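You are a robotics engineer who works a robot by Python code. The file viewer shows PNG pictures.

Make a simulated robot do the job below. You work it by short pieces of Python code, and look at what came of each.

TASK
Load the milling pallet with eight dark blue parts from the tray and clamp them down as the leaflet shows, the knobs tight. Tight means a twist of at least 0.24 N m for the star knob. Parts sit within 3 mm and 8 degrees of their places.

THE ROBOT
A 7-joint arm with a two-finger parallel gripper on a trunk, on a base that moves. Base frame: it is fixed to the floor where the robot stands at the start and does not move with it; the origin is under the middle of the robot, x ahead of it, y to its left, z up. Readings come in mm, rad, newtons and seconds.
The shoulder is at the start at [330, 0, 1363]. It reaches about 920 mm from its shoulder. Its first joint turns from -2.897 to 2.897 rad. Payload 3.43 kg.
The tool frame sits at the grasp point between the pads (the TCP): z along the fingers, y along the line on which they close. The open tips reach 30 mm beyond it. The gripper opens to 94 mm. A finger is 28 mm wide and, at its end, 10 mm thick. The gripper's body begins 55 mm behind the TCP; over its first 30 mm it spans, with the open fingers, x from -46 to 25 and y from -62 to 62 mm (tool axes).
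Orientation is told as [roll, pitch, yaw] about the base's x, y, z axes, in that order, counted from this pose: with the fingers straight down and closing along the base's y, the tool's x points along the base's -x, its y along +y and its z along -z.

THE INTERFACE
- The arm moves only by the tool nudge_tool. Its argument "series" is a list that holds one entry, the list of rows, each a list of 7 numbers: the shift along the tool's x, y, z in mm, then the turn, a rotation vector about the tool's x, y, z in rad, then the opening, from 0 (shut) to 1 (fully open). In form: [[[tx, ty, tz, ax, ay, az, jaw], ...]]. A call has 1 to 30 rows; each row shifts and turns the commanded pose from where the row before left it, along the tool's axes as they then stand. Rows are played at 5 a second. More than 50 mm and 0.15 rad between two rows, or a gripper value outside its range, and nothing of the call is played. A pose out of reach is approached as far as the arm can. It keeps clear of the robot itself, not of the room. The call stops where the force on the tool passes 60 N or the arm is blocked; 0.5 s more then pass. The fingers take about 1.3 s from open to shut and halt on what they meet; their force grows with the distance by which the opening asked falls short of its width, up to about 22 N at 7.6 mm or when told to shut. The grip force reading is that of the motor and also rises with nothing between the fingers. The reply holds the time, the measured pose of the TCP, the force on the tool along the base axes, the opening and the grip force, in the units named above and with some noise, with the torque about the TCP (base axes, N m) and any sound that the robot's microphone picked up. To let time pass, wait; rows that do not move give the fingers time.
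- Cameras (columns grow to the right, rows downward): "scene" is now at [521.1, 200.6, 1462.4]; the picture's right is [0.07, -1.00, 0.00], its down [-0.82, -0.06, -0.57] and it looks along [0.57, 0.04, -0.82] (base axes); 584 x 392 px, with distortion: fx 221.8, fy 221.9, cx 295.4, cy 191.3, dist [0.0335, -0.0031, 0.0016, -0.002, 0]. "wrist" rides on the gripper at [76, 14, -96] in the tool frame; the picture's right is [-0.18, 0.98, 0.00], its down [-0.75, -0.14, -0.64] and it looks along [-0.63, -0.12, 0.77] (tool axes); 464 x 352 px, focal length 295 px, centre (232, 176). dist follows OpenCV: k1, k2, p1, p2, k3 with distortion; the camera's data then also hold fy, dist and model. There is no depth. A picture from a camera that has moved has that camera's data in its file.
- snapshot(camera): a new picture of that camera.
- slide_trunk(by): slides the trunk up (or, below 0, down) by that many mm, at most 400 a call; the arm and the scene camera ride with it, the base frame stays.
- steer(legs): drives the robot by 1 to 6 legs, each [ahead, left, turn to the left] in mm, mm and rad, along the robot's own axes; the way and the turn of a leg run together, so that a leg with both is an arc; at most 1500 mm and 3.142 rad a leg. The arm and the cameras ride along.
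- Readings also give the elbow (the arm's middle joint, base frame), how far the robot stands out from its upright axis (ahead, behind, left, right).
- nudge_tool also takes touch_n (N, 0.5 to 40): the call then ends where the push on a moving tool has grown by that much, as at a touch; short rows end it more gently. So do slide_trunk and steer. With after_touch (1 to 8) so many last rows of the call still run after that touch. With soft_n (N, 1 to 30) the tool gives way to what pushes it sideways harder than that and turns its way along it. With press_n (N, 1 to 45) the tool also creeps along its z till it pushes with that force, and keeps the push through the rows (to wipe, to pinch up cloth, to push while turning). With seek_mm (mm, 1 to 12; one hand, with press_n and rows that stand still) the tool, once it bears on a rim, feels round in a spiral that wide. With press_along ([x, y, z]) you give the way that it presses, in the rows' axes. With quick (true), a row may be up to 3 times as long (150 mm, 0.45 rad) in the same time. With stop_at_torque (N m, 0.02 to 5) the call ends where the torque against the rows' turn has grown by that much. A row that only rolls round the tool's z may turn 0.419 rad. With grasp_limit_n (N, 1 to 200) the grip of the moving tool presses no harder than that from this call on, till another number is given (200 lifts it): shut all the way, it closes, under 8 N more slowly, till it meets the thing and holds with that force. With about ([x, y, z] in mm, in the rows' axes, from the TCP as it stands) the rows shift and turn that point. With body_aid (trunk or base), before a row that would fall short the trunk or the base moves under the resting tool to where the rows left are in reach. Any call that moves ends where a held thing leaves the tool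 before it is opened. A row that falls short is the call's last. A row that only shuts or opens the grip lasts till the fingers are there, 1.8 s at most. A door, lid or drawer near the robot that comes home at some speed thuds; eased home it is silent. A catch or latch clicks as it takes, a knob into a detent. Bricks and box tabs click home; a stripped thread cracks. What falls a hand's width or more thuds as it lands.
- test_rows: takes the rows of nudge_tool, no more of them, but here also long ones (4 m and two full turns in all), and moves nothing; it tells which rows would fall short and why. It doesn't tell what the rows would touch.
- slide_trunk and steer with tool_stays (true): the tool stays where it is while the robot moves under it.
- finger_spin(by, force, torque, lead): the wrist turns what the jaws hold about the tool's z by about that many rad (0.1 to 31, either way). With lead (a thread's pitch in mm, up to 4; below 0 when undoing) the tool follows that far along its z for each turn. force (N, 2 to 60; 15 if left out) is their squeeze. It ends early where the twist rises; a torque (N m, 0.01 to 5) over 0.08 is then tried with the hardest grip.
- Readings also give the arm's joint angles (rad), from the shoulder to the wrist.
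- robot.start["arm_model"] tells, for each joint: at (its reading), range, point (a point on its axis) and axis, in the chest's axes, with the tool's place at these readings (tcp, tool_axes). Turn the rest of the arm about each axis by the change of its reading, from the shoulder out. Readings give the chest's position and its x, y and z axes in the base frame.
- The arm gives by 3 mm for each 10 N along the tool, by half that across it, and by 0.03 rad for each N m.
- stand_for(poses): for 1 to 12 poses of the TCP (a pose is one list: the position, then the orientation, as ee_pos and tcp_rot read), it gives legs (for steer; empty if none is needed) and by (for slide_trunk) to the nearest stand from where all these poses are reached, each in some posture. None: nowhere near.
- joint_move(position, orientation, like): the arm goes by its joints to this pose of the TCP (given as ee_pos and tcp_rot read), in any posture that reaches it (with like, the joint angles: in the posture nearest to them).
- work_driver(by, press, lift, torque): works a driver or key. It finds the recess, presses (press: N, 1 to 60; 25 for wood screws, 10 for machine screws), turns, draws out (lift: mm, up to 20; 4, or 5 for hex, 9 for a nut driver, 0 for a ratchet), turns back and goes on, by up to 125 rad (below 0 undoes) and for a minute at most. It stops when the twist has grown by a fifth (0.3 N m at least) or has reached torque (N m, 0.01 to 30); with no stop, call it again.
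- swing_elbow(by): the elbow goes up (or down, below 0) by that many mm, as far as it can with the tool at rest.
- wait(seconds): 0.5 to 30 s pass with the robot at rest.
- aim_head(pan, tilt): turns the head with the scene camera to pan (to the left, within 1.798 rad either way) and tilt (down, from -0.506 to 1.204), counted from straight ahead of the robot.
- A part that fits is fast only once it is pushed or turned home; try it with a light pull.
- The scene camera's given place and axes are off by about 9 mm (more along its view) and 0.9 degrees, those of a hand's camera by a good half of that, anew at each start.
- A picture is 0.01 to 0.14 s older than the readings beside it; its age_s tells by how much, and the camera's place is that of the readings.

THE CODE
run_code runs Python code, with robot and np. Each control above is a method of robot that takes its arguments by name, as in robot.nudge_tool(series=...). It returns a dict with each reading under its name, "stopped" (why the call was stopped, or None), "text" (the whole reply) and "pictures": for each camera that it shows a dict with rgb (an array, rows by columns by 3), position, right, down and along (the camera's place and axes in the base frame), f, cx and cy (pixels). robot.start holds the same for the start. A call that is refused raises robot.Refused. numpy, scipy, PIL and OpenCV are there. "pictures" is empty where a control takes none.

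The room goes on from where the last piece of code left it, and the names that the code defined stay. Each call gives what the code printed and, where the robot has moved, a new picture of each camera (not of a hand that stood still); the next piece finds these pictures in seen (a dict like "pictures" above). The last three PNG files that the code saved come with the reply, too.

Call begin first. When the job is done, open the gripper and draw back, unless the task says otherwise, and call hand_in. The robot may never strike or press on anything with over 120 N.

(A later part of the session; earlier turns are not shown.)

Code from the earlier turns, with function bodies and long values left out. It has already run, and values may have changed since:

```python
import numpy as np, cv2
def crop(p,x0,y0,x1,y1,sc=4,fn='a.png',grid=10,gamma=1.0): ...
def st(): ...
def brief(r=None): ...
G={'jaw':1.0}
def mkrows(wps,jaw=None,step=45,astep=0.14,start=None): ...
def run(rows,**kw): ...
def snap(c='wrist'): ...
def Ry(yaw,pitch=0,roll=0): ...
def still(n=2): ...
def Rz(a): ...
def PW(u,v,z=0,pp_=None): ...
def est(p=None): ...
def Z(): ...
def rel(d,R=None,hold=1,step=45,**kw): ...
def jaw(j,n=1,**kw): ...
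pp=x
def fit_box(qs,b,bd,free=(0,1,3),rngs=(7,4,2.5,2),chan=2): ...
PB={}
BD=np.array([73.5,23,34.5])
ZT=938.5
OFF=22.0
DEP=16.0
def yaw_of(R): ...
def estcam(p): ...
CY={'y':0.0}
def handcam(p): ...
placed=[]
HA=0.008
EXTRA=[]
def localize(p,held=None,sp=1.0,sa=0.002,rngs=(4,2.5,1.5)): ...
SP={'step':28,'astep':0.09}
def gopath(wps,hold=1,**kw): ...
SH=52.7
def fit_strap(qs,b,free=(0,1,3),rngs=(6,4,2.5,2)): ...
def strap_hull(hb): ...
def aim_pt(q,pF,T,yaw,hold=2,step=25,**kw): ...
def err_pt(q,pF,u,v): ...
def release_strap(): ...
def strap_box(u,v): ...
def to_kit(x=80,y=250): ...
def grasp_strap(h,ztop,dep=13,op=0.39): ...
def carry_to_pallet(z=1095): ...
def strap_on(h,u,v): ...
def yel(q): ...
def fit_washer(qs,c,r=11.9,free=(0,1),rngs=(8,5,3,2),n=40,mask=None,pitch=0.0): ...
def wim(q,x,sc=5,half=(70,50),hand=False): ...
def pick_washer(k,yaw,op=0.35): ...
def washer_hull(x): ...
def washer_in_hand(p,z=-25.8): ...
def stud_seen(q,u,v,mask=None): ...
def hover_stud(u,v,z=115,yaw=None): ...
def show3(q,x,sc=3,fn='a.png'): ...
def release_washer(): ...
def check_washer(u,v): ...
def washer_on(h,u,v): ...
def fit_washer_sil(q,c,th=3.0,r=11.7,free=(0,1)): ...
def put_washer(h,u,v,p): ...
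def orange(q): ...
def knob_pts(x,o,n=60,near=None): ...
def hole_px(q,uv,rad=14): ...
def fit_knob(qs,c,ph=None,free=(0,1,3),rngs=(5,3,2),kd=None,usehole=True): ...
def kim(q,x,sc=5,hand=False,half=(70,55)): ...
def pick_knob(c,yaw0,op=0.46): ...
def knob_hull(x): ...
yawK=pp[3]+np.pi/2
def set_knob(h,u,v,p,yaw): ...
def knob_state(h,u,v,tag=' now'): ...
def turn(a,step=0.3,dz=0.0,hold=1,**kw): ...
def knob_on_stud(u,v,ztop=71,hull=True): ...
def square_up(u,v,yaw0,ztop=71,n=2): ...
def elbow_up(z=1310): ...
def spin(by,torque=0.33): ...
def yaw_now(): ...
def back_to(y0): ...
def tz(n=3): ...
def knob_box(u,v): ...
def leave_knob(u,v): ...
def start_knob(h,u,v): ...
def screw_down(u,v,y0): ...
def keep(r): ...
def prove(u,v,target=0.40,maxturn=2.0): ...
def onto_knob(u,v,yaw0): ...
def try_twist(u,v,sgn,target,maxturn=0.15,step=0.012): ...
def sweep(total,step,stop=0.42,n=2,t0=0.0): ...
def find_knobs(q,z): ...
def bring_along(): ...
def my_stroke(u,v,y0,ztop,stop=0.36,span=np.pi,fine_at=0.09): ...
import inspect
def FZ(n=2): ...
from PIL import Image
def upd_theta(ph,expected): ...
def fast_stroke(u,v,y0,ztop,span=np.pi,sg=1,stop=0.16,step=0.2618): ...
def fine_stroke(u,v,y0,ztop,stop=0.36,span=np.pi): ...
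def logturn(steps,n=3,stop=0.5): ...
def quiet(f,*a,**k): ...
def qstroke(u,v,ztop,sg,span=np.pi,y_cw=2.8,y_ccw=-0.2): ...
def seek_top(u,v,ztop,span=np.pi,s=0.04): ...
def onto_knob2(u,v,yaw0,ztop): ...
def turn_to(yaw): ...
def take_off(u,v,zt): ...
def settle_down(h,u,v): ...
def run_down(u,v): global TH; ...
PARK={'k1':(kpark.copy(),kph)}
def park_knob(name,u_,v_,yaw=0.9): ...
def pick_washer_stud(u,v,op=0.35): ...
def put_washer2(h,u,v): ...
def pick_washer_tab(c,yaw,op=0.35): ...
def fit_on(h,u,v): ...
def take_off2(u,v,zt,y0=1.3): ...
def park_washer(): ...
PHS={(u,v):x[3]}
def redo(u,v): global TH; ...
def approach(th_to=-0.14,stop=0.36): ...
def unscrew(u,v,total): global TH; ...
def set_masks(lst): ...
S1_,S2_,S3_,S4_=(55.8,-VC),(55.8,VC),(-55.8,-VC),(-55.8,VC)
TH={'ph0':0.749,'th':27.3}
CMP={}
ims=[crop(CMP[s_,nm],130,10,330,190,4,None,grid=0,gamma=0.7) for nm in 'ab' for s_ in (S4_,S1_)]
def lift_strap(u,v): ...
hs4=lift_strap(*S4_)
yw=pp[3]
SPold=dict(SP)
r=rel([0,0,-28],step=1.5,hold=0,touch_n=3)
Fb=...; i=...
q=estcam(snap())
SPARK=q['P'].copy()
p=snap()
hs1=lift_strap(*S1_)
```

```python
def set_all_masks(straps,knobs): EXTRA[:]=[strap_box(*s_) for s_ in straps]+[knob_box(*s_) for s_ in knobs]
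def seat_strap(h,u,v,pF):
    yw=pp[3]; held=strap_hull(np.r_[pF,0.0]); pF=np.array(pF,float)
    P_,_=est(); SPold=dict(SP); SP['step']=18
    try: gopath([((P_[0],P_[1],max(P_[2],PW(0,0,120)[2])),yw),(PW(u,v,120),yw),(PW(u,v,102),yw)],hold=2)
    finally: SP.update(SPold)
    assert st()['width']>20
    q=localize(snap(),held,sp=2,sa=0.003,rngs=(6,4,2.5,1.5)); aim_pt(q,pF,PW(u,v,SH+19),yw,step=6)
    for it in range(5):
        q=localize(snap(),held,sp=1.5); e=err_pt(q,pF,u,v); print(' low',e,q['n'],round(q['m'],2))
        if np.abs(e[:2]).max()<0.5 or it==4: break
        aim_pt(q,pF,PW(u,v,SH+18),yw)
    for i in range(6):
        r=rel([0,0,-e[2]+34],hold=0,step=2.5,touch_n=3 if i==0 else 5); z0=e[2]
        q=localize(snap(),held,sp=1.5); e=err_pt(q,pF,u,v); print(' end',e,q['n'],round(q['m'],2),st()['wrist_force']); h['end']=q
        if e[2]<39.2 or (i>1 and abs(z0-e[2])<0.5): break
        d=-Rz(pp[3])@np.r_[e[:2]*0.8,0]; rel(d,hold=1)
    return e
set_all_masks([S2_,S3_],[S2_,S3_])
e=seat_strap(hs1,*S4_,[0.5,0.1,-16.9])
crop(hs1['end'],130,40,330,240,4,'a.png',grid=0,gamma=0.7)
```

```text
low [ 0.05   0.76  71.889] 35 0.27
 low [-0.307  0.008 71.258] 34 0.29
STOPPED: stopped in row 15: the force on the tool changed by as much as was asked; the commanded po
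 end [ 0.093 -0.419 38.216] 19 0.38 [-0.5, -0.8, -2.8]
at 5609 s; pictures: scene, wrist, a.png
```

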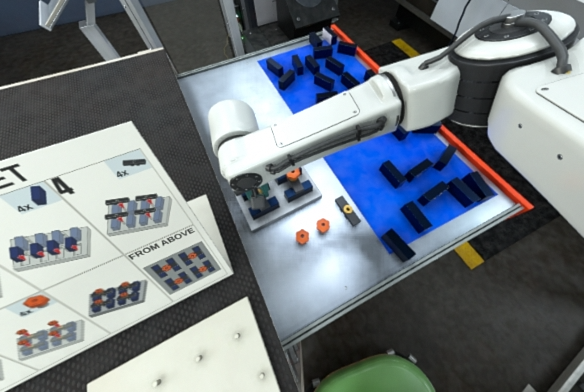

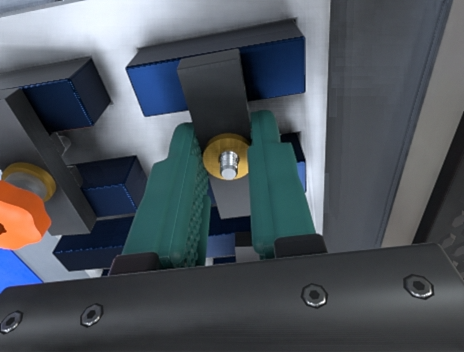

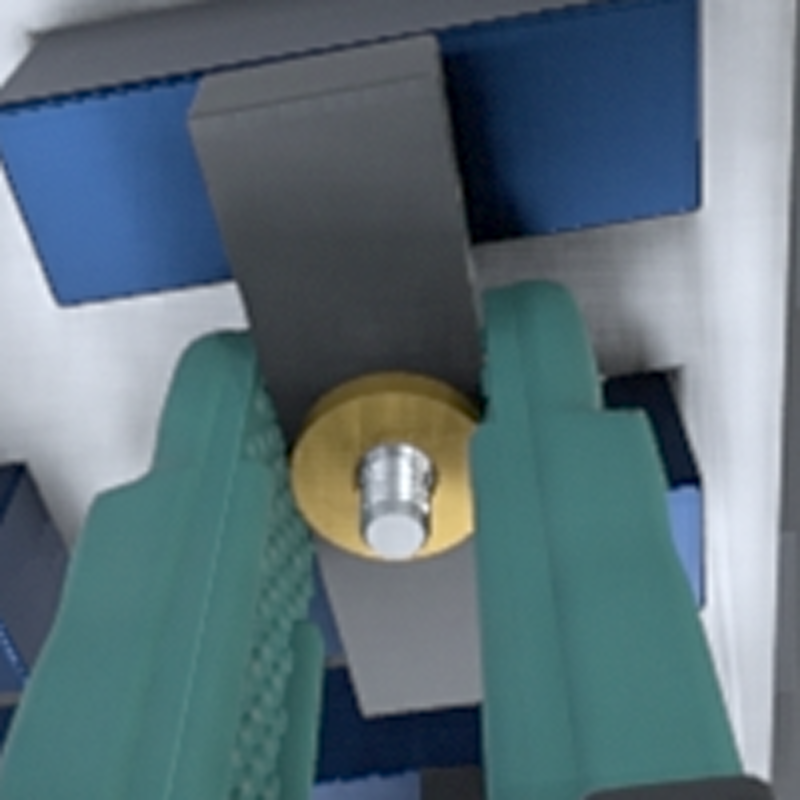

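```python
def let_go_strap():
    for i in range(8):
        Fb,Tb,Pb=FZ(2)
        if Fb[2]>3: break
        run([[0,0,0.5,0,0,0,0.0],Z()])
    print('pressed',i,Fb); jaw(0.40); still(2); rel([0,0,30],step=10,hold=0); rel([0,0,45],hold=1); elbow_up()
let_go_strap(); set_all_masks([S2_,S3_,S4_],[S2_,S3_])
yw=pp[3]; G['jaw']=0.42
gopath([(PW(-150,-30,128),yw),(PW(-190,-140,120),yw),(SPARK+[0,0,45],yw)],hold=2); elbow_up()
b0=np.r_[SPARK[:2],SPARK[2]-17.3,yw]
q=estcam(snap()); b,n,m=fit_strap([q],b0,rngs=(4,2.5,2)); print(b,n,round(m,2))
run(mkrows([(np.r_[b[:2],SPARK[2]+20],Ry(yw))],start=(q['P'],q['R']),step=10)+[Z()]*3)
q=estcam(snap()); b,n,m=fit_strap([q],b,rngs=(4,2.5,2)); d=np.r_[b[:2],SPARK[2]]-q['P']; print(b,n,round(m,2),d); assert np.abs(d[:2]).max()<3
r=rel(d,hold=0,step=4,touch_n=3); assert not r.get('stopped')
still(2); jaw(0.0); still(3); print('grip',st()['width'],st()['wrist_force']); assert 20<st()['width']<26
rel([0,0,6],step=3,hold=0); keep(robot.wait(seconds=2)); rel([0,0,14],step=5,hold=0); keep(robot.wait(seconds=2)); p=snap()
hb,n,m=fit_strap([handcam(p)],[0,0,-17.3,0.004],free=(0,1)); print('in hand',hb,n,round(m,2))
x,n,m=fit_washer([handcam(p)],[hb[0],hb[1],-14.3],rngs=(4,3,2)); print('washer',x[:3],n,round(m,2))
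crop(p,130,40,330,240,4,'a.png',grid=0,gamma=0.7); hs4['hb']=hb; hs4['wx']=x
```

```text
pressed 5 [ 0.4 -0.6  4.4]
[1100.793  -77.479  920.325    0.215] 36 0.16
[1101.331  -78.709  920.325    0.217] 37 0.12 [ -0.344   0.203 -19.104]
grip 23.9 [0.4, -0.2, 0.8]
in hand [  0.615   0.156 -17.3     0.004] 23 0.18
washer [  2.047  -0.222 -14.3  ] 19 0.4
at 5633 s; pictures: scene, wrist, a.png
```

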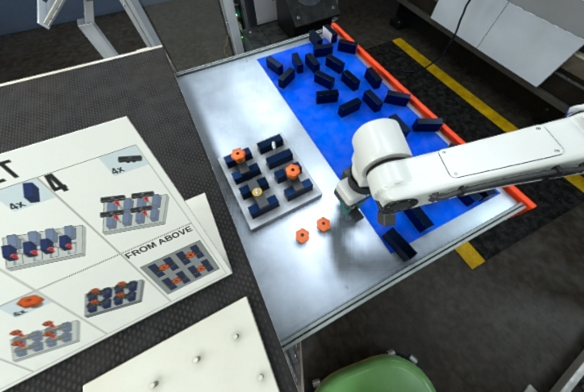

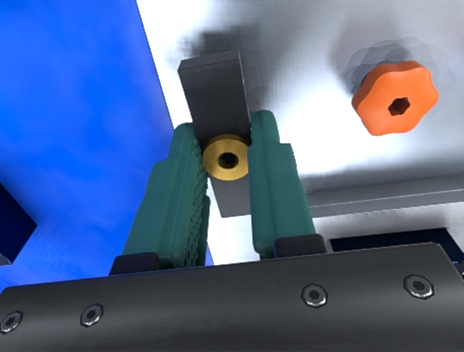

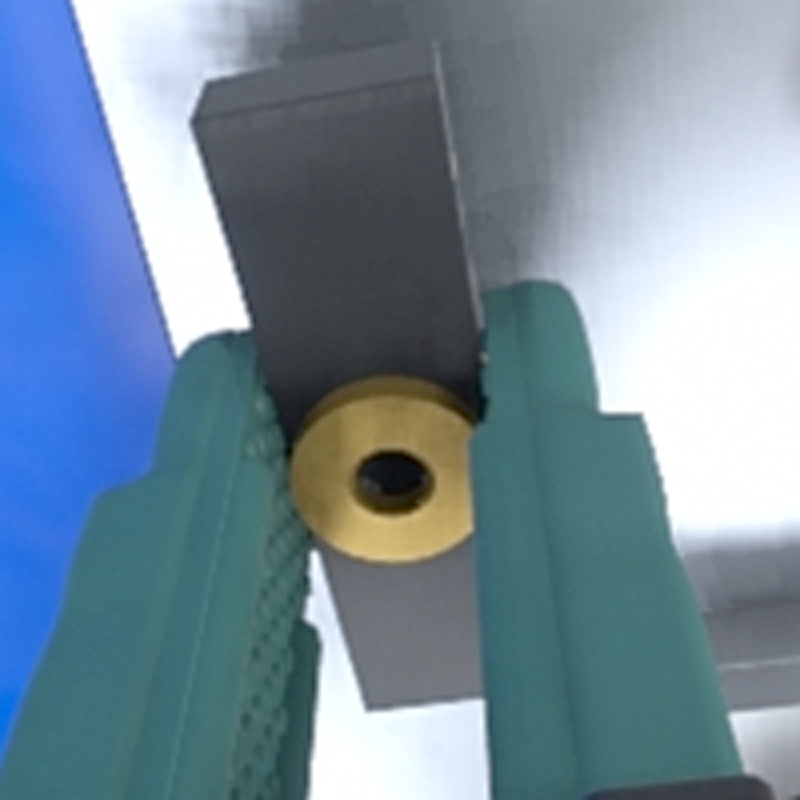

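```python
rel([0,0,70],step=12,hold=0); elbow_up()
SPold=dict(SP); SP['step']=18
gopath([(PW(-170,-140,120),yw),(PW(20,-120,120),yw)],hold=0); SP.update(SPold)
e=seat_strap(hs4,*S1_,[0.7,0.1,-16.9])
crop(hs4['end'],130,40,330,240,4,'a.png',grid=0,gamma=0.7)
if e[2]<39.2: let_go_strap(); set_all_masks([S1_,S2_,S3_,S4_],[S2_,S3_])
```

```text
low [-0.787 -0.977 72.293] 28 0.27
 low [ 1.096  0.08  70.132] 34 0.32
 low [-1.054  0.176 71.418] 31 0.29
 low [ 0.262 -0.569 69.466] 29 0.23
 low [ 0.509 -0.359 71.402] 31 0.2
STOPPED: stopped in row 14: the force on the tool changed by as much as was asked; the commanded po
 end [ 1.261  0.789 40.891] 23 0.25 [-0.7, 0.0, -1.0]
STOPPED: stopped in row 3: the force on the tool changed by as much as was asked; the commanded pos
 end [-0.333  0.042 41.089] 35 0.23 [1.7, -0.1, -1.5]
STOPPED: stopped in row 2: the force on the tool changed by as much as was asked; the commanded pos
 end [-0.137  0.335 41.261] 31 0.26 [1.1, -0.9, -0.6]
at 5650 s; pictures: scene, wrist, a.png
```

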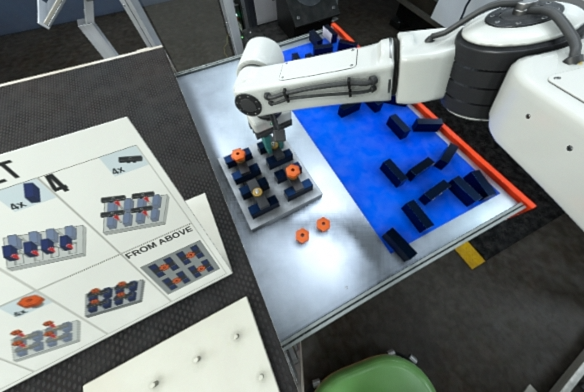

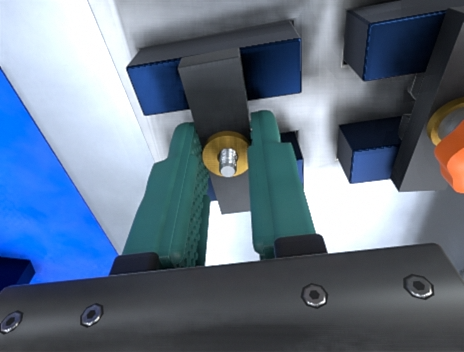

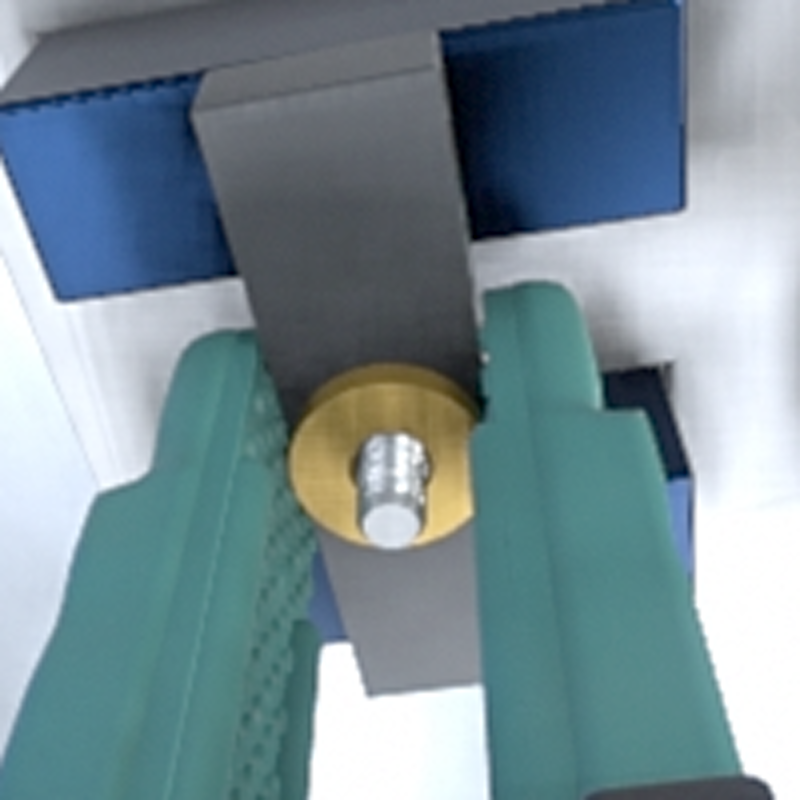

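```python
let_go_strap(); set_all_masks([S1_,S2_,S3_,S4_],[S2_,S3_])
G['jaw']=1.0
for s_ in (S1_,S4_):
    yw=yawK; off=Rz(yw-pp[3])@np.array([-12.,0,0])
    gopath([(PW(s_[0],s_[1],130),yw),(PW(s_[0]+off[0],s_[1]+off[1],104),yw)],hold=3); q=localize(snap(),sp=2); CMP[s_,'c']=q
    b,n,m=fit_strap([q],np.r_[PW(*s_,38),pp[3]],rngs=(4,2.5,2)); x,n2,m2=fit_washer([q],PW(*s_,41),rngs=(4,3,2))
    print(s_,'strap',(Rz(pp[3]).T@(b[:3]-PW(*s_,0))).round(2),round(b[3]-pp[3],3),n,round(m,2),'washer',(Rz(pp[3]).T@(x[:3]-PW(*s_,0))).round(2),n2,round(m2,2))
    rel([0,0,25],hold=0)
Image.fromarray(np.hstack([crop(CMP[s_,'c'],130,10,330,190,4,None,grid=0,gamma=0.7) for s_ in (S4_,S1_)])).save('a.png')
elbow_up()
h=pick_knob_tab(PARK['k4'][0],yawK,ph=PARK['k4'][1])
u,v=S1_
ok=fit_on(h,u,v); print(ok)
```

```text
pressed 4 [-0.5  1.5  4. ]
(55.8, -49.9) strap [-0.08 -0.16 38.  ] 0.006 35 0.2 washer [ 0.5   0.27 41.  ] 34 0.24
(-55.8, 49.9) strap [-0.04  0.13 38.  ] 0.006 34 0.26 washer [ 0.09  1.2  41.  ] 33 0.22
hover [1081.226   -0.118  927.391    0.734] 62 0.42 yaw 1.7808383033463744
second [1081.162   -1.97   927.391    0.733] [-0.377  0.119] 0.002 62 0.62
second [1080.848   -0.722  927.391    0.722] [0.351 0.205] -0.01 62 0.71
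grip 30.8 22.4 [-0.4, 0.1, 0.2] zt -15.690935596314944
t 5677.6 pos [1082.8, -1.7, 964.3] rot [-0.002, 0.0, 1.784] F [0.3, -0.4, 0.1] T [0.04, 0.01, -0.03] w 30.8 g 22.2 q [0.855, 1.4, -2.183, 2.356, 0.993, -1.286, -0.147] elb [1005.7, -317.8, 1280.3]
in hand [  0.343   0.033 -15.691   0.014] 39 0.38
free z [  2.177  -0.387 -19.161   0.009] 44 0.14
 low [ 1.023  0.656 58.644] 33 0.32 [0.525 1.52  0.496] [-0.001  0.001  1.77 ]
 low [ 0.606 -0.063 56.36 ] 36 0.29 [-0.423  1.765 -0.161] [-0.001  0.002  1.78 ]
 low [-0.604  0.226 56.78 ] 35 0.33 [ 0.085  2.947 -0.582] [-0.     0.001  1.771]
 low [ 0.182 -0.285 55.765] 32 0.22 [ 0.585  1.376 -0.066] [ 0.008 -0.001  1.78 ]
STOPPED: stopped in row 6: the force on the tool changed by as much as was asked; the commanded pos
 now [-0.633 -1.652 48.899] 39 0.37 yaw 1.779 F [-1.3, -1.8, -1.0] T [-0.05, -0.01, -0.02] w 30.8 q7 -0.674
3 [-3.7 -2.8  3.6] [-0.04  0.01  0.02]
 now [-0.523 -1.609 48.876] 38 0.35 yaw 1.779 F [-3.7, -2.8, 3.6] T [-0.04, 0.01, 0.02] w 30.8 q7 -0.675
knob top [-0.076  0.014 72.95 ] bottom 46.45 phase 0.746 44 0.25 | tool [ 0.235 -0.059 91.374] yaw 1.779 39 0.36
True
at 5693 s; pictures: scene, wrist, a.png
```

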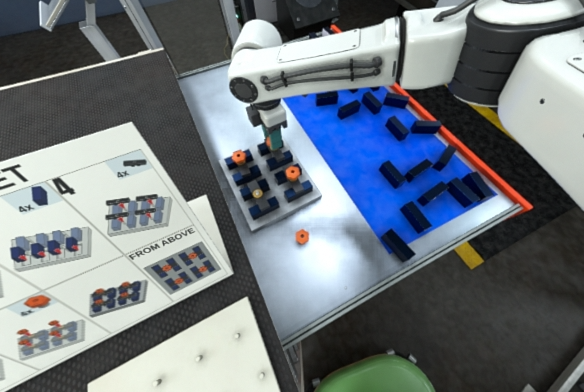

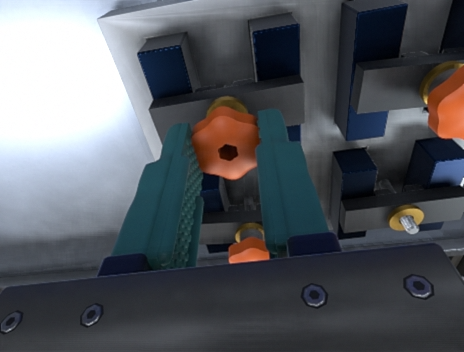

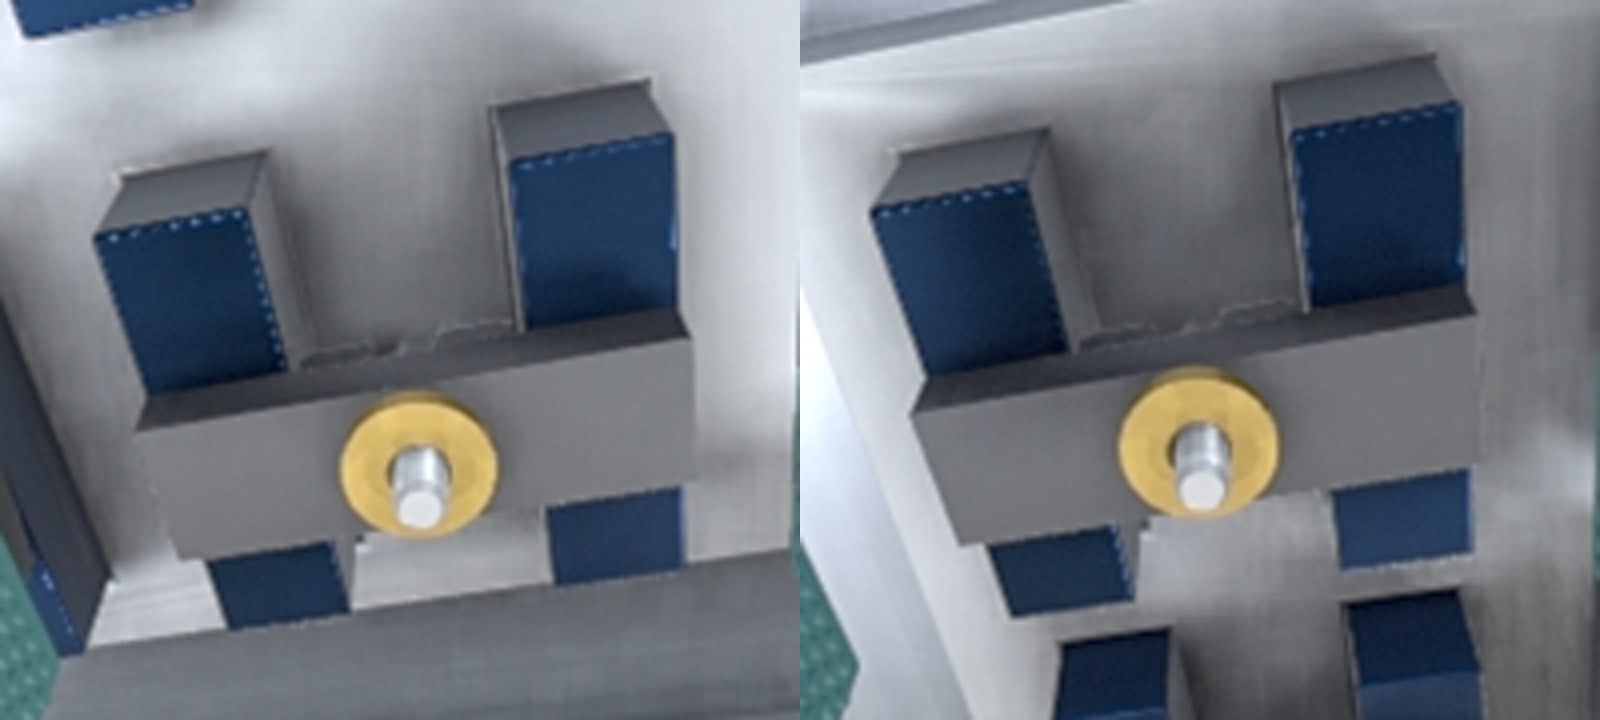

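```python
zt=quiet(run_down,u,v); print(TH)
lg,zt=fine_stroke(u,v,2.8,zt,stop=0.36,span=1.4)
```

```text
{'ph0': np.float64(0.7493015931931348), 'th': np.float64(24.005196261495122)}
knob top [-0.032 -0.044 68.214] bottom 41.71 phase 0.835 62 0.49 | tool [-0.32   0.504 83.38 ] yaw 2.916 58 0.24
knob top [-0.055 -0.075 68.274] bottom 41.77 phase 0.828 62 0.49 | tool [-0.379  0.481 83.394] yaw 2.916 59 0.23
  24.13:0.06 24.25:0.05 24.37:0.07 24.49:0.05 24.61:0.08 24.67:0.10 24.73:0.10 24.79:0.20 24.82:0.21 24.85:0.22 24.88:0.24 24.91:0.27 24.94:0.27 24.97:0.32 25.00:0.35 25.03:0.36 25.06:0.38
  side 1.5 Fz 0.4
at 5791 s; pictures: scene, wrist
```

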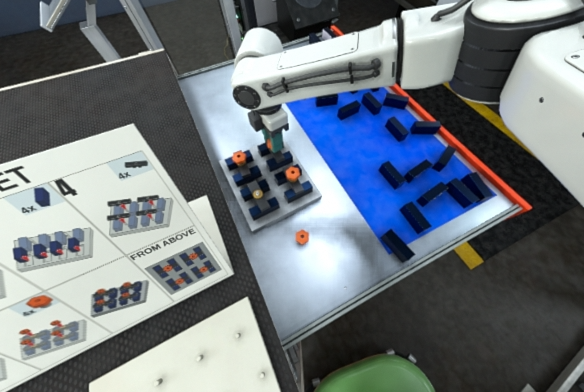

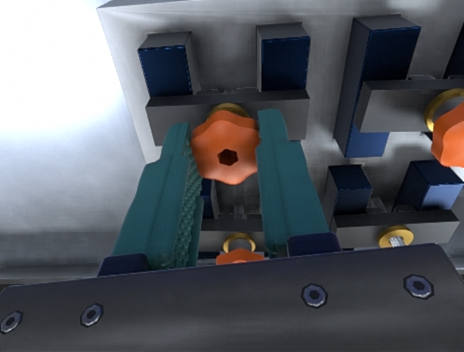

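```python
lg=logturn([0.02]*12,n=3,stop=0.46); print(tz(4))
jaw(0.5); still(2); q,x,loc=knob_on_stud(u,v,67.7); PHS[u,v]=x[3]; rel([0,0,25],step=10,hold=0); rel([0,0,30],hold=1); set_all_masks([S1_,S2_,S3_,S4_],[S1_,S2_,S3_]); elbow_up()
h=pick_knob_tab(PARK['k2'][0],yawK,ph=PARK['k2'][1])
u,v=S4_
ok=fit_on(h,u,v); print(ok); assert ok
zt=quiet(run_down,u,v); print(TH)
lg,zt=fine_stroke(u,v,2.8,zt,stop=0.36,span=1.4)
```

```text
25.08:0.43 25.10:0.39 25.12:0.39 25.14:0.40 25.16:0.43 25.18:0.40 25.20:0.68
  side 1.7 Fz -0.2
0.685
knob top [-0.154  0.042 67.759] bottom 41.26 phase 0.735 62 0.25 | tool [-1.219 -0.213 82.507] yaw 1.722 42 0.35
hover [1069.655   57.951  927.391    0.729] 62 0.5 yaw 1.7759850305071083
second [1069.731   57.31   927.391    0.73 ] [-0.239  1.275] -0.003 62 0.61
second [1069.569   57.614  927.391    0.724] [ 0.65  -0.053] -0.009 62 0.4
second [1069.55    57.595  927.391    0.728] [ 0.63  -0.071] -0.006 62 0.36
grip 30.4 21.9 [-0.6, -1.0, -0.7] zt -17.267731030147615
t 5818.6 pos [1069.1, 57.6, 964.7] rot [0.004, 0.003, 1.781] F [0.5, 0.3, 0.1] T [-0.02, 0.0, 0.0] w 30.4 g 22.0 q [0.649, 1.414, -2.21, 2.321, 0.997, -1.243, 0.035] elb [1049.5, -261.2, 1294.9]
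in hand [ -0.127  -0.043 -17.268   0.003] 44 0.29
free z [  1.18   -0.376 -19.719   0.004] 45 0.18
 low [-0.365  0.439 58.561] 27 0.19 [-0.165  0.699 -0.621] [ 0.005 -0.004  1.772]
STOPPED: stopped in row 11: the force on the tool changed by as much as was asked; the commanded po
 now [ 0.2    0.775 45.098] 27 0.16 yaw 1.773 F [-1.5, 1.3, -2.5] T [0.03, 0.04, 0.01] w 30.4 q7 -0.206
3 [0.1 2.  3. ] [0.   0.08 0.  ]
 now [ 0.174  0.784 45.053] 28 0.22 yaw 1.773 F [0.1, 2.0, 3.0] T [0.0, 0.08, 0.0] w 30.4 q7 -0.206
knob top [-0.045  0.009 72.824] bottom 46.32 phase 0.734 42 0.32 | tool [ 0.184  0.707 89.125] yaw 1.773 28 0.23
True
{'ph0': np.float64(0.7412999772830755), 'th': np.float64(23.73582214190313)}
knob top [-0.412 -1.042 67.531] bottom 41.03 phase 0.032 61 0.36 | tool [ 0.233 -0.323 83.24 ] yaw -3.126 13 0.52
knob top [-0.406 -1.027 67.525] bottom 41.03 phase 0.031 61 0.33 | tool [ 0.253 -0.314 83.264] yaw -3.126 13 0.53
  23.87:0.04 23.99:0.04 24.11:0.05 24.23:0.05 24.35:0.05 24.47:0.06 24.59:0.06 24.71:0.04 24.83:0.06 24.95:0.06 25.07:0.07 25.15:0.10
  side 2.8 Fz 0.1
at 5927 s; pictures: scene, wrist
```

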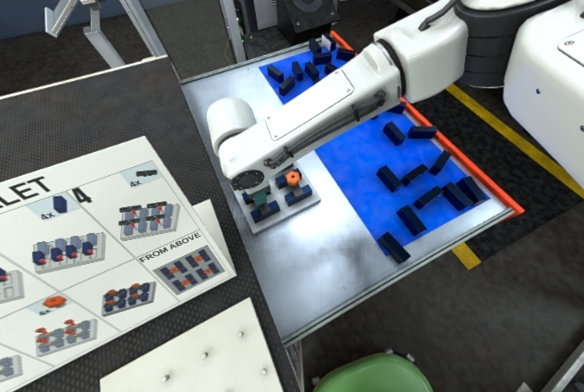

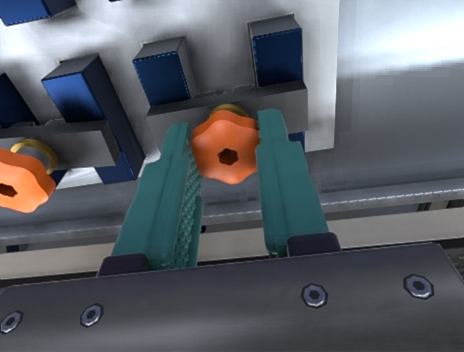

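```python
lg=logturn([0.2]*8+[0.04]*3+[0.015]*8,n=2,stop=0.36)
if lg[-1,1]<0.36:
    jaw(0.5); back_to(2.0); q,x,loc=square_up(u,v,2.0,67.5,n=2); upd_theta(x[3],TH['th']); jaw(0.0); still(1)
    lg=logturn([0.02]*40,n=2,stop=0.36)
print(tz(4)); jaw(0.5); still(2); q,x,loc=knob_on_stud(u,v,67.5); PHS[u,v]=x[3]; rel([0,0,25],step=10,hold=0); rel([0,0,40],hold=1); set_all_masks([S1_,S2_,S3_,S4_],[S1_,S2_,S3_,S4_]); elbow_up()
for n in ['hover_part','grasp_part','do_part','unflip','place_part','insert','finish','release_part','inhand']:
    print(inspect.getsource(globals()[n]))
print(str(PB)[:2500]); print(ZT,OFF,DEP,CY,HA if not isinstance(HA,dict) else HA.keys())
import linecache
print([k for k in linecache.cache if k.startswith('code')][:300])
```

```text
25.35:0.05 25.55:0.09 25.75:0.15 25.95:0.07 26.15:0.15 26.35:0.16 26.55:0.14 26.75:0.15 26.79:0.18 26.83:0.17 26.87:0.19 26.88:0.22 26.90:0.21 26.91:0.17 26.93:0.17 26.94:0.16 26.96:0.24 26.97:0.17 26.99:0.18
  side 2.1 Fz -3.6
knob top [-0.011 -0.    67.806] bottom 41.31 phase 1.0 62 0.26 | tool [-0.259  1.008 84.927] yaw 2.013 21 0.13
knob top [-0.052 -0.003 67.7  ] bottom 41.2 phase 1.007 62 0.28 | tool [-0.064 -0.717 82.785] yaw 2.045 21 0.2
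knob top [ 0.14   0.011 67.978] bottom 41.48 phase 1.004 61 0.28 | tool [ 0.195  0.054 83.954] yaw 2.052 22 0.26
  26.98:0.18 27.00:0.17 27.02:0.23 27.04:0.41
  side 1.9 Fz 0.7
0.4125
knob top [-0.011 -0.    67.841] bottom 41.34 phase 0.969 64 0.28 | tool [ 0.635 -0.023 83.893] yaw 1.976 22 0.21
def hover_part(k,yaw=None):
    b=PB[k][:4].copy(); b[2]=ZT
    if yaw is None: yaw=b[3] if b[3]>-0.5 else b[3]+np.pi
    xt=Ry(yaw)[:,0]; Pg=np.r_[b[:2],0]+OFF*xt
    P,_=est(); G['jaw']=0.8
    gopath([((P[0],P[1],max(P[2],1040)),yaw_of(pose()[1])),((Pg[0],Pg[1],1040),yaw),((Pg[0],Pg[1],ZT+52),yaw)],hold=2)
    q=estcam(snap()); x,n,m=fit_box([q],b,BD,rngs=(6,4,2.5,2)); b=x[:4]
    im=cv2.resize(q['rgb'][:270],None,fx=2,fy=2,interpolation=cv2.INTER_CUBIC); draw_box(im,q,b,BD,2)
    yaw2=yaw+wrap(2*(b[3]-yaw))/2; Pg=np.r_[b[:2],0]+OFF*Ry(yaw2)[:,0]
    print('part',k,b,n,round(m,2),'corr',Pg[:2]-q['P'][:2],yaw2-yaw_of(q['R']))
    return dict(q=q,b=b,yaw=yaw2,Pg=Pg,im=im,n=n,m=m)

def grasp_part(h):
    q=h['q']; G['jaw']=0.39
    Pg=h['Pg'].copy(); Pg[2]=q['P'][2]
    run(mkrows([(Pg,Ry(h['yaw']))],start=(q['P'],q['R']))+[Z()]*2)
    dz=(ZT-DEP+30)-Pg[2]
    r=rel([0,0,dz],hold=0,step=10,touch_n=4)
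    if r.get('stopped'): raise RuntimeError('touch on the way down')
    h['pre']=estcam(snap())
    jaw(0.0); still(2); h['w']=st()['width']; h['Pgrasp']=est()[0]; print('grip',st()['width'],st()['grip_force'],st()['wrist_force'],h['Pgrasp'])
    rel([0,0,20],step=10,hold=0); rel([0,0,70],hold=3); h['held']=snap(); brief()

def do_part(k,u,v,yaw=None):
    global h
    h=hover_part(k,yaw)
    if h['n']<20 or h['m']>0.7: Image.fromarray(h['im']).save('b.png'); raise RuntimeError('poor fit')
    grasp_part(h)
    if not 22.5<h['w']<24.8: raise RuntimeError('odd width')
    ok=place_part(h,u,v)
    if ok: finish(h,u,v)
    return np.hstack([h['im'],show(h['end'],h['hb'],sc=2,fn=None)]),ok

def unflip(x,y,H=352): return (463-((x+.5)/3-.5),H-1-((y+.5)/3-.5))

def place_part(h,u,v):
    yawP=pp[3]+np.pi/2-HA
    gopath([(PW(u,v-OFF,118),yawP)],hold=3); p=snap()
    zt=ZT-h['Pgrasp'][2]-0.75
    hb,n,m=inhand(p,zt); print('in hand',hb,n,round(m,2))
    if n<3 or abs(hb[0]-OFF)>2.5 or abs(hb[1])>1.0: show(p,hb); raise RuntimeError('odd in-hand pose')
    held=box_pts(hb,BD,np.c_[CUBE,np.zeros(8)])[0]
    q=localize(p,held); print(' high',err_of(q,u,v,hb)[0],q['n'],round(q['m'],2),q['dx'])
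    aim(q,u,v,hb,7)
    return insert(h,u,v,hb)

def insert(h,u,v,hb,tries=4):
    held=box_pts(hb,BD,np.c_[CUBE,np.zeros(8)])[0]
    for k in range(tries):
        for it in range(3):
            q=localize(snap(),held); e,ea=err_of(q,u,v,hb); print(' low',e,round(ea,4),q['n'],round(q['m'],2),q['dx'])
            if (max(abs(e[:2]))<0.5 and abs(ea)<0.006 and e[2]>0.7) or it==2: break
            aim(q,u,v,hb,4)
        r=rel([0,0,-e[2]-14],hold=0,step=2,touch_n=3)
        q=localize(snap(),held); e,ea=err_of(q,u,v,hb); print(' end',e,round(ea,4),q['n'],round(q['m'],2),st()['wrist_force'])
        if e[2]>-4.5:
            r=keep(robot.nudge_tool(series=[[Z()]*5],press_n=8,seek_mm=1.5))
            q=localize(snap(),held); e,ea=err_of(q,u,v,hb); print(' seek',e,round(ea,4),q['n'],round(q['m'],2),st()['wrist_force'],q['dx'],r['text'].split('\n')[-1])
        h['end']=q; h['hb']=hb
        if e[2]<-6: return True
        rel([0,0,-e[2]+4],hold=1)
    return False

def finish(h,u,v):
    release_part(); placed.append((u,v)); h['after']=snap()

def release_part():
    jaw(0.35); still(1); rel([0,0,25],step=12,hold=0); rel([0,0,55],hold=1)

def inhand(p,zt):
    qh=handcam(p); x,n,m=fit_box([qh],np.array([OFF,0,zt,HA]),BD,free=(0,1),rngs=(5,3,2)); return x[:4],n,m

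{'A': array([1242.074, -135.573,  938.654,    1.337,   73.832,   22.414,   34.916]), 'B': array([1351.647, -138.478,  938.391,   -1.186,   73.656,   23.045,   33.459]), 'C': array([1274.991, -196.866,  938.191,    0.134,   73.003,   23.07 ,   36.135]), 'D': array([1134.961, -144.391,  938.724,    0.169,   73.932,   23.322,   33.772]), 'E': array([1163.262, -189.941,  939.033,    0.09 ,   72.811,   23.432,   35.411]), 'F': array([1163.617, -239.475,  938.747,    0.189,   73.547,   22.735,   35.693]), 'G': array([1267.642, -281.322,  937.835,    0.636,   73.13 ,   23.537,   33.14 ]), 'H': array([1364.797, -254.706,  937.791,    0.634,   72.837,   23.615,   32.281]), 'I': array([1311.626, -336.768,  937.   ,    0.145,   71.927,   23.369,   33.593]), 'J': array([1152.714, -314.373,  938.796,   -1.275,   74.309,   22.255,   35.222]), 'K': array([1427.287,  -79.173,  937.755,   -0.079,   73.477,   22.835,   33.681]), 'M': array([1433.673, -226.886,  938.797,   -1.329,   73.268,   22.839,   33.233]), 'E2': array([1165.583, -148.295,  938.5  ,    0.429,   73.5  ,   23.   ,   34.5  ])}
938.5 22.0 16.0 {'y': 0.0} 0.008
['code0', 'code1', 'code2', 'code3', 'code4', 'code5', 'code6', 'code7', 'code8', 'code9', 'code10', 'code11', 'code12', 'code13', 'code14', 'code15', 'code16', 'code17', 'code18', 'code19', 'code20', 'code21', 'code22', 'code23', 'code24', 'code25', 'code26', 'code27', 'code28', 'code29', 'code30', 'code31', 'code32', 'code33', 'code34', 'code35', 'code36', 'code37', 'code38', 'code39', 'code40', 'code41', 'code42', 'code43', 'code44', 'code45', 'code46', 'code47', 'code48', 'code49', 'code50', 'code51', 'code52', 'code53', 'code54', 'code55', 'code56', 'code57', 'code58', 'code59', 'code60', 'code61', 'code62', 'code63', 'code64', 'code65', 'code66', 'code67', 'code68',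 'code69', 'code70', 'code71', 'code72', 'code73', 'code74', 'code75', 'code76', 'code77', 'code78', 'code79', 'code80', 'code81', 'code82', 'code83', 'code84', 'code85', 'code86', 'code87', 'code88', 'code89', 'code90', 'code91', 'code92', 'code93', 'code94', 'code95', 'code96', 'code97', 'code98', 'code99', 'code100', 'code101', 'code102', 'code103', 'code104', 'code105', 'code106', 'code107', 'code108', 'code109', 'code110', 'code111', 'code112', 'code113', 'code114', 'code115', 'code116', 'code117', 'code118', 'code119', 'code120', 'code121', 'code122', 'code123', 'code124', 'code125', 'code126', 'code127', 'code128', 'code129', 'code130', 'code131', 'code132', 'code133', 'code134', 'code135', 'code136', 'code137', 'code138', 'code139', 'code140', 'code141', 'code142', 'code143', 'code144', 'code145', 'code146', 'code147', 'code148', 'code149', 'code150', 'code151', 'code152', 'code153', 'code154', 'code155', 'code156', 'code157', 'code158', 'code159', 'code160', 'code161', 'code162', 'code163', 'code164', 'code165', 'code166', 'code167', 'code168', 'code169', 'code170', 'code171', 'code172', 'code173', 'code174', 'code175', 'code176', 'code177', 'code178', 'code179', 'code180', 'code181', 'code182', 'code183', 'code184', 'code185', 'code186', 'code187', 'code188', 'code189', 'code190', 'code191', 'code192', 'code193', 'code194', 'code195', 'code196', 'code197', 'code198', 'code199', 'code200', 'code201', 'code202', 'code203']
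at 5965 s; pictures: scene, wrist
```

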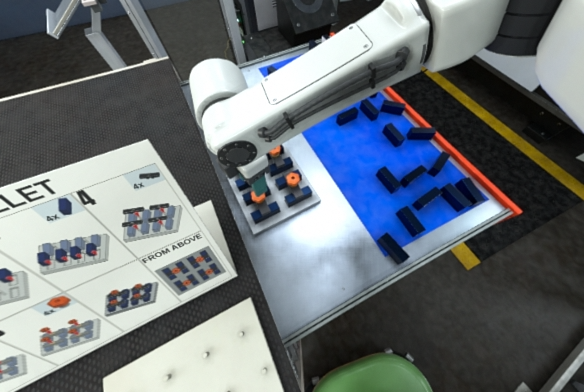

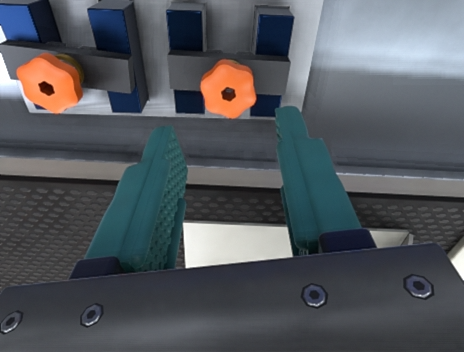

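```python
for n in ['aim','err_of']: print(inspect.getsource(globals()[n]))
h=unscrew(*S1_,25.15)
park_knob('k4',-195,-60,yaw=yawK); set_all_masks([S1_,S2_,S3_,S4_],[S2_,S3_,S4_]); elbow_up()
h=unscrew(*S3_,27.03)
park_knob('k1',-195,0,yaw=yawK); set_all_masks([S1_,S2_,S3_,S4_],[S2_,S4_]); elbow_up()
```

```text
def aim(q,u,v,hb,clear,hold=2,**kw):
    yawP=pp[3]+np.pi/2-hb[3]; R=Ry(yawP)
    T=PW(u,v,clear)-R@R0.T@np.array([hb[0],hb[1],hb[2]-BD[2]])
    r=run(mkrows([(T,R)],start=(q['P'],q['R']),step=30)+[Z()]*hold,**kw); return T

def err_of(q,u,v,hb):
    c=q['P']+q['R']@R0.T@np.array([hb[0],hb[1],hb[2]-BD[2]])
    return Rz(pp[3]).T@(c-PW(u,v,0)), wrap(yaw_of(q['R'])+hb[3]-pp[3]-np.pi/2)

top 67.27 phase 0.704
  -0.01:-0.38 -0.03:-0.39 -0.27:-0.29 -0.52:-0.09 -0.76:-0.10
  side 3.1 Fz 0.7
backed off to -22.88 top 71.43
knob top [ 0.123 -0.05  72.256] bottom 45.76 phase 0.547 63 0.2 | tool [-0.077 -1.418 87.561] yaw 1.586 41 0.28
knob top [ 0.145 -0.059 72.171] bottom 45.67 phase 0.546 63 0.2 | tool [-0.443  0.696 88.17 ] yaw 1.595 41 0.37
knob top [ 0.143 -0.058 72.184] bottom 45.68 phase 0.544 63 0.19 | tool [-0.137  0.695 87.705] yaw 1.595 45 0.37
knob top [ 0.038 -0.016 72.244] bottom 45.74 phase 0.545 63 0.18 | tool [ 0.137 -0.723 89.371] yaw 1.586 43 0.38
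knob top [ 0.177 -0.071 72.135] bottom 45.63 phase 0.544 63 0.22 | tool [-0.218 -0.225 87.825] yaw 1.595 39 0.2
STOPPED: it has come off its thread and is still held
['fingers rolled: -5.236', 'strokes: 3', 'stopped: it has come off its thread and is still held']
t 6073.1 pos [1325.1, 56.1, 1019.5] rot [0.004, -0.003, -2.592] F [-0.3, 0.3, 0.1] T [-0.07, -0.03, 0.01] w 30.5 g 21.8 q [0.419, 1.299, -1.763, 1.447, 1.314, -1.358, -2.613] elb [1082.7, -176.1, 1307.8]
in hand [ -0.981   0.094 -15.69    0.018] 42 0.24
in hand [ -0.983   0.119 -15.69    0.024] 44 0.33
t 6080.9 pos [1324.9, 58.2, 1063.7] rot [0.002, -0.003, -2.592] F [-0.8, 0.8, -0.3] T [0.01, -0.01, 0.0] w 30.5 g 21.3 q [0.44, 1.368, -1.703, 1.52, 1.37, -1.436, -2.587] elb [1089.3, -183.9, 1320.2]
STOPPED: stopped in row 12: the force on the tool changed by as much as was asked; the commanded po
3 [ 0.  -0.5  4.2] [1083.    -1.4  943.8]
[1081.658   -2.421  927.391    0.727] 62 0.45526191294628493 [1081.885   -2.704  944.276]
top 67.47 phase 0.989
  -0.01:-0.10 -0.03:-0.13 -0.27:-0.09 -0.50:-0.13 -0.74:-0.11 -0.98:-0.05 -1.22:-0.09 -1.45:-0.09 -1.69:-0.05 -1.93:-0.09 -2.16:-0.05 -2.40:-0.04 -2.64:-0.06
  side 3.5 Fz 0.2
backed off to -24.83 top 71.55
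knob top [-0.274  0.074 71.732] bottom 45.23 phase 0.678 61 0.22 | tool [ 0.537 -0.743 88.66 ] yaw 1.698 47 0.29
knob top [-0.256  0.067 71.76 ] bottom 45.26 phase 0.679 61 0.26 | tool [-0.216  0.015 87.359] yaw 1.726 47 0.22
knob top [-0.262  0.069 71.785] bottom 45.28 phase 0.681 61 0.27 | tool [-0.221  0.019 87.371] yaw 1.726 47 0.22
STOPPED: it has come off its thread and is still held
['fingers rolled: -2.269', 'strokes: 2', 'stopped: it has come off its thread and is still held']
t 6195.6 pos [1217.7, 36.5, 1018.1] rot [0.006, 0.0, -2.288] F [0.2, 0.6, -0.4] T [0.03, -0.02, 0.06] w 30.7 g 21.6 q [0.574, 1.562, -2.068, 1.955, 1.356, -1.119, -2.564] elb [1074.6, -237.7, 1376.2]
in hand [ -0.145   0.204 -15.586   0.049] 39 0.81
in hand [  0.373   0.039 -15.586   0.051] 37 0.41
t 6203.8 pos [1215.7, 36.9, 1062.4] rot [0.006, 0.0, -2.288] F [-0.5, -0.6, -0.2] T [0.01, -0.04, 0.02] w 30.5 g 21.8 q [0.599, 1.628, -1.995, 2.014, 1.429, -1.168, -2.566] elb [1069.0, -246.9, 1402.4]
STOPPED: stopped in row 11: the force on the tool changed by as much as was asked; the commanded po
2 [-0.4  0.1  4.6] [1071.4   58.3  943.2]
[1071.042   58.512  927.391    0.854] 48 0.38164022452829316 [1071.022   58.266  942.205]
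at 6220 s; pictures: scene, wrist
```

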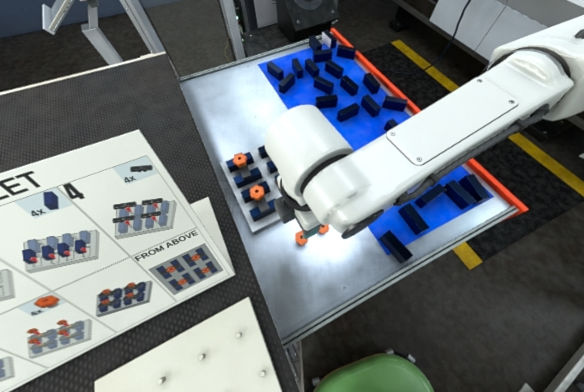

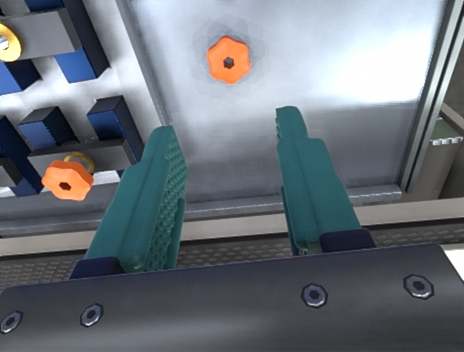

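```python
SPK={}
def park_strap(name,u_,v_):
    yw=pp[3]; rel([0,0,15],step=6,hold=0); elbow_up(); old=dict(SP); SP['step']=20
    try: gopath([(PW(u_,v_,112),yw),(PW(u_,v_,50),yw)],hold=1)
    finally: SP.update(old)
    assert st()['width']>20
    r=rel([0,0,-20],step=4,hold=0,touch_n=3); assert not r.get('stopped')
    r=rel([0,0,-28],step=1.5,hold=0,touch_n=3); assert r.get('stopped')
    for i in range(10):
        Fb,Tb,Pb=FZ(2)
        if Fb[2]>2.5: break
        run([[0,0,0.5,0,0,0,0.0],Z()])
    q=estcam(snap()); SPK[name]=q['P'].copy(); print(name,i,Fb,SPK[name])
    jaw(0.42); still(2); rel([0,0,25],step=8,hold=0); rel([0,0,90],hold=0); elbow_up()
src3=inspect.getsource(lift_strap).replace('seconds=2','seconds=0.5'); exec(src3)
hs=lift_strap(*S3_); set_all_masks([S1_,S2_,S4_],[S2_,S4_]); park_strap('s3',-190,-140)
hs=lift_strap(*S1_); set_all_masks([S2_,S4_],[S2_,S4_]); park_strap('s1',-60,-152)
```

```text
tool [ 2.     0.298 88.61 ] 38 0.18
 tool [-0.273  0.007 77.117] 35 0.16
grip 23.9 22.3 [-0.3, 0.2, 1.1]
 gripped at [ 0.423  0.605 55.378] 0.0 32 0.21
STOPPED: stopped in row 4: the force on the tool changed by as much as was asked; the commanded pos
stopped in row 4: the force on the tool changed by as much as was asked; the commanded pose now lies on the row's line, as far along as the tool got
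t 6235.8 pos [1213.9, 35.4, 1021.1] rot [0.0, -0.007, 0.203] F [-0.5, 1.5, -2.4] T [-0.01, -0.05, 0.01] w 23.9 g 22.0 q [0.689, 1.257, -1.792, 1.974, 1.189, -1.497, 1.127] elb [1038.4, -257.8, 1263.6]
in hand [ -0.453  -0.082 -17.378   0.004] 15 0.09
washer [  0.38   -0.432 -14.378] 19 0.21
STOPPED: stopped in row 13: the force on the tool changed by as much as was asked; the commanded po
s3 5 [ 0.1 -0.1  3.8] [1103.9    -78.848  936.849]
 tool [ 1.665 -0.597 90.558] 27 0.26
 tool [ 0.151 -0.541 76.443] 22 0.16
grip 23.8 22.0 [0.7, 0.0, 0.4]
 gripped at [-0.831 -0.4   53.954] 0.002 30 0.21
None
t 6269.1 pos [1324.1, 57.1, 1019.8] rot [0.002, -0.004, 0.204] F [-0.2, -0.3, -1.6] T [0.0, -0.02, 0.0] w 23.8 g 22.2 q [0.44, 1.347, -1.733, 1.504, 1.353, -1.393, 0.894] elb [1085.4, -183.4, 1290.2]
in hand [  1.499   0.118 -15.954   0.004] 21 0.39
washer [  2.14   -0.243 -12.954] 19 0.37
STOPPED: stopped in row 15: the force on the tool changed by as much as was asked; the commanded po
s1 3 [-1.2  0.1  4.1] [1231.316  -63.808  936.187]
at 6286 s; pictures: scene, wrist
```

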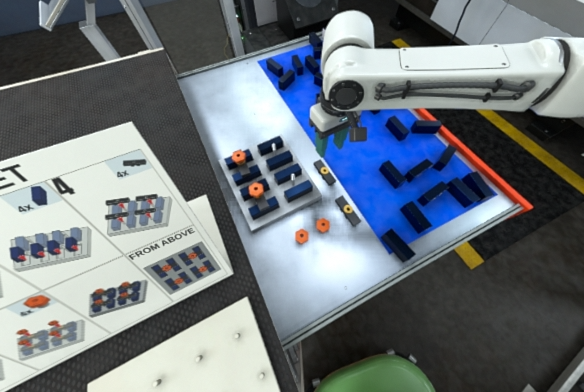

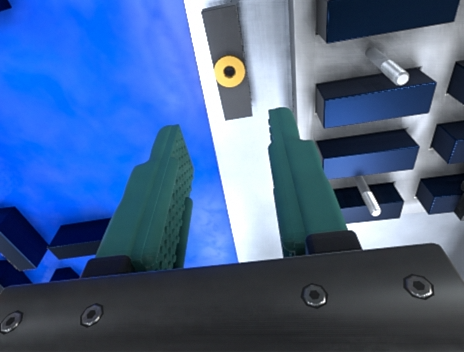

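```python
G['jaw']=1.0; VW=[]
for (u_,v_,yw) in [(55.8,-60,yawK),(-55.8,-60,yawK),(0,-60,yawK)]:
    gopath([(PW(u_,v_,125),yw),(PW(u_,v_,100),yw)],hold=3); VW.append(localize(snap(),sp=2)); print(VW[-1]['n'],round(VW[-1]['m'],2),VW[-1]['dx'])
gopath([(PW(0,-60,125),yawK)],hold=0)
for (u_,v_) in placed[4:]:
    c=PW(u_,v_,25.7); x,n,m=fit_box(VW,np.r_[c,pp[3]+np.pi/2],BD,free=(0,1,2,3),rngs=(3,2,2),chan=0)
    print((u_,v_),(Rz(pp[3]).T@(x[:3]-PW(u_,v_,0))).round(2),round(x[3]-pp[3]-np.pi/2,4),n,round(m,2))
Image.fromarray(np.hstack([crop(q,90,0,380,220,3,None,grid=0,gamma=0.6) for q in VW[:2]])).save('a.png')
```

```text
78 0.23 [-0.146  0.912 -0.046]
80 0.29 [ 0.294  0.874 -0.955]
83 0.31 [ 0.112  0.924 -1.449]
(85.8, -49.9) [ 0.22 -0.69 25.61] 0.001 50 0.14
(25.9, -49.9) [-0.28 -0.51 26.04] -0.0098 65 0.25
(-25.9, -49.9) [ 0.07 -0.48 25.96] 0.0019 70 0.22
(-85.8, -49.9) [-1.1   1.1  24.36] -0.0089 58 0.27
at 6294 s; pictures: scene, wrist, a.png
```

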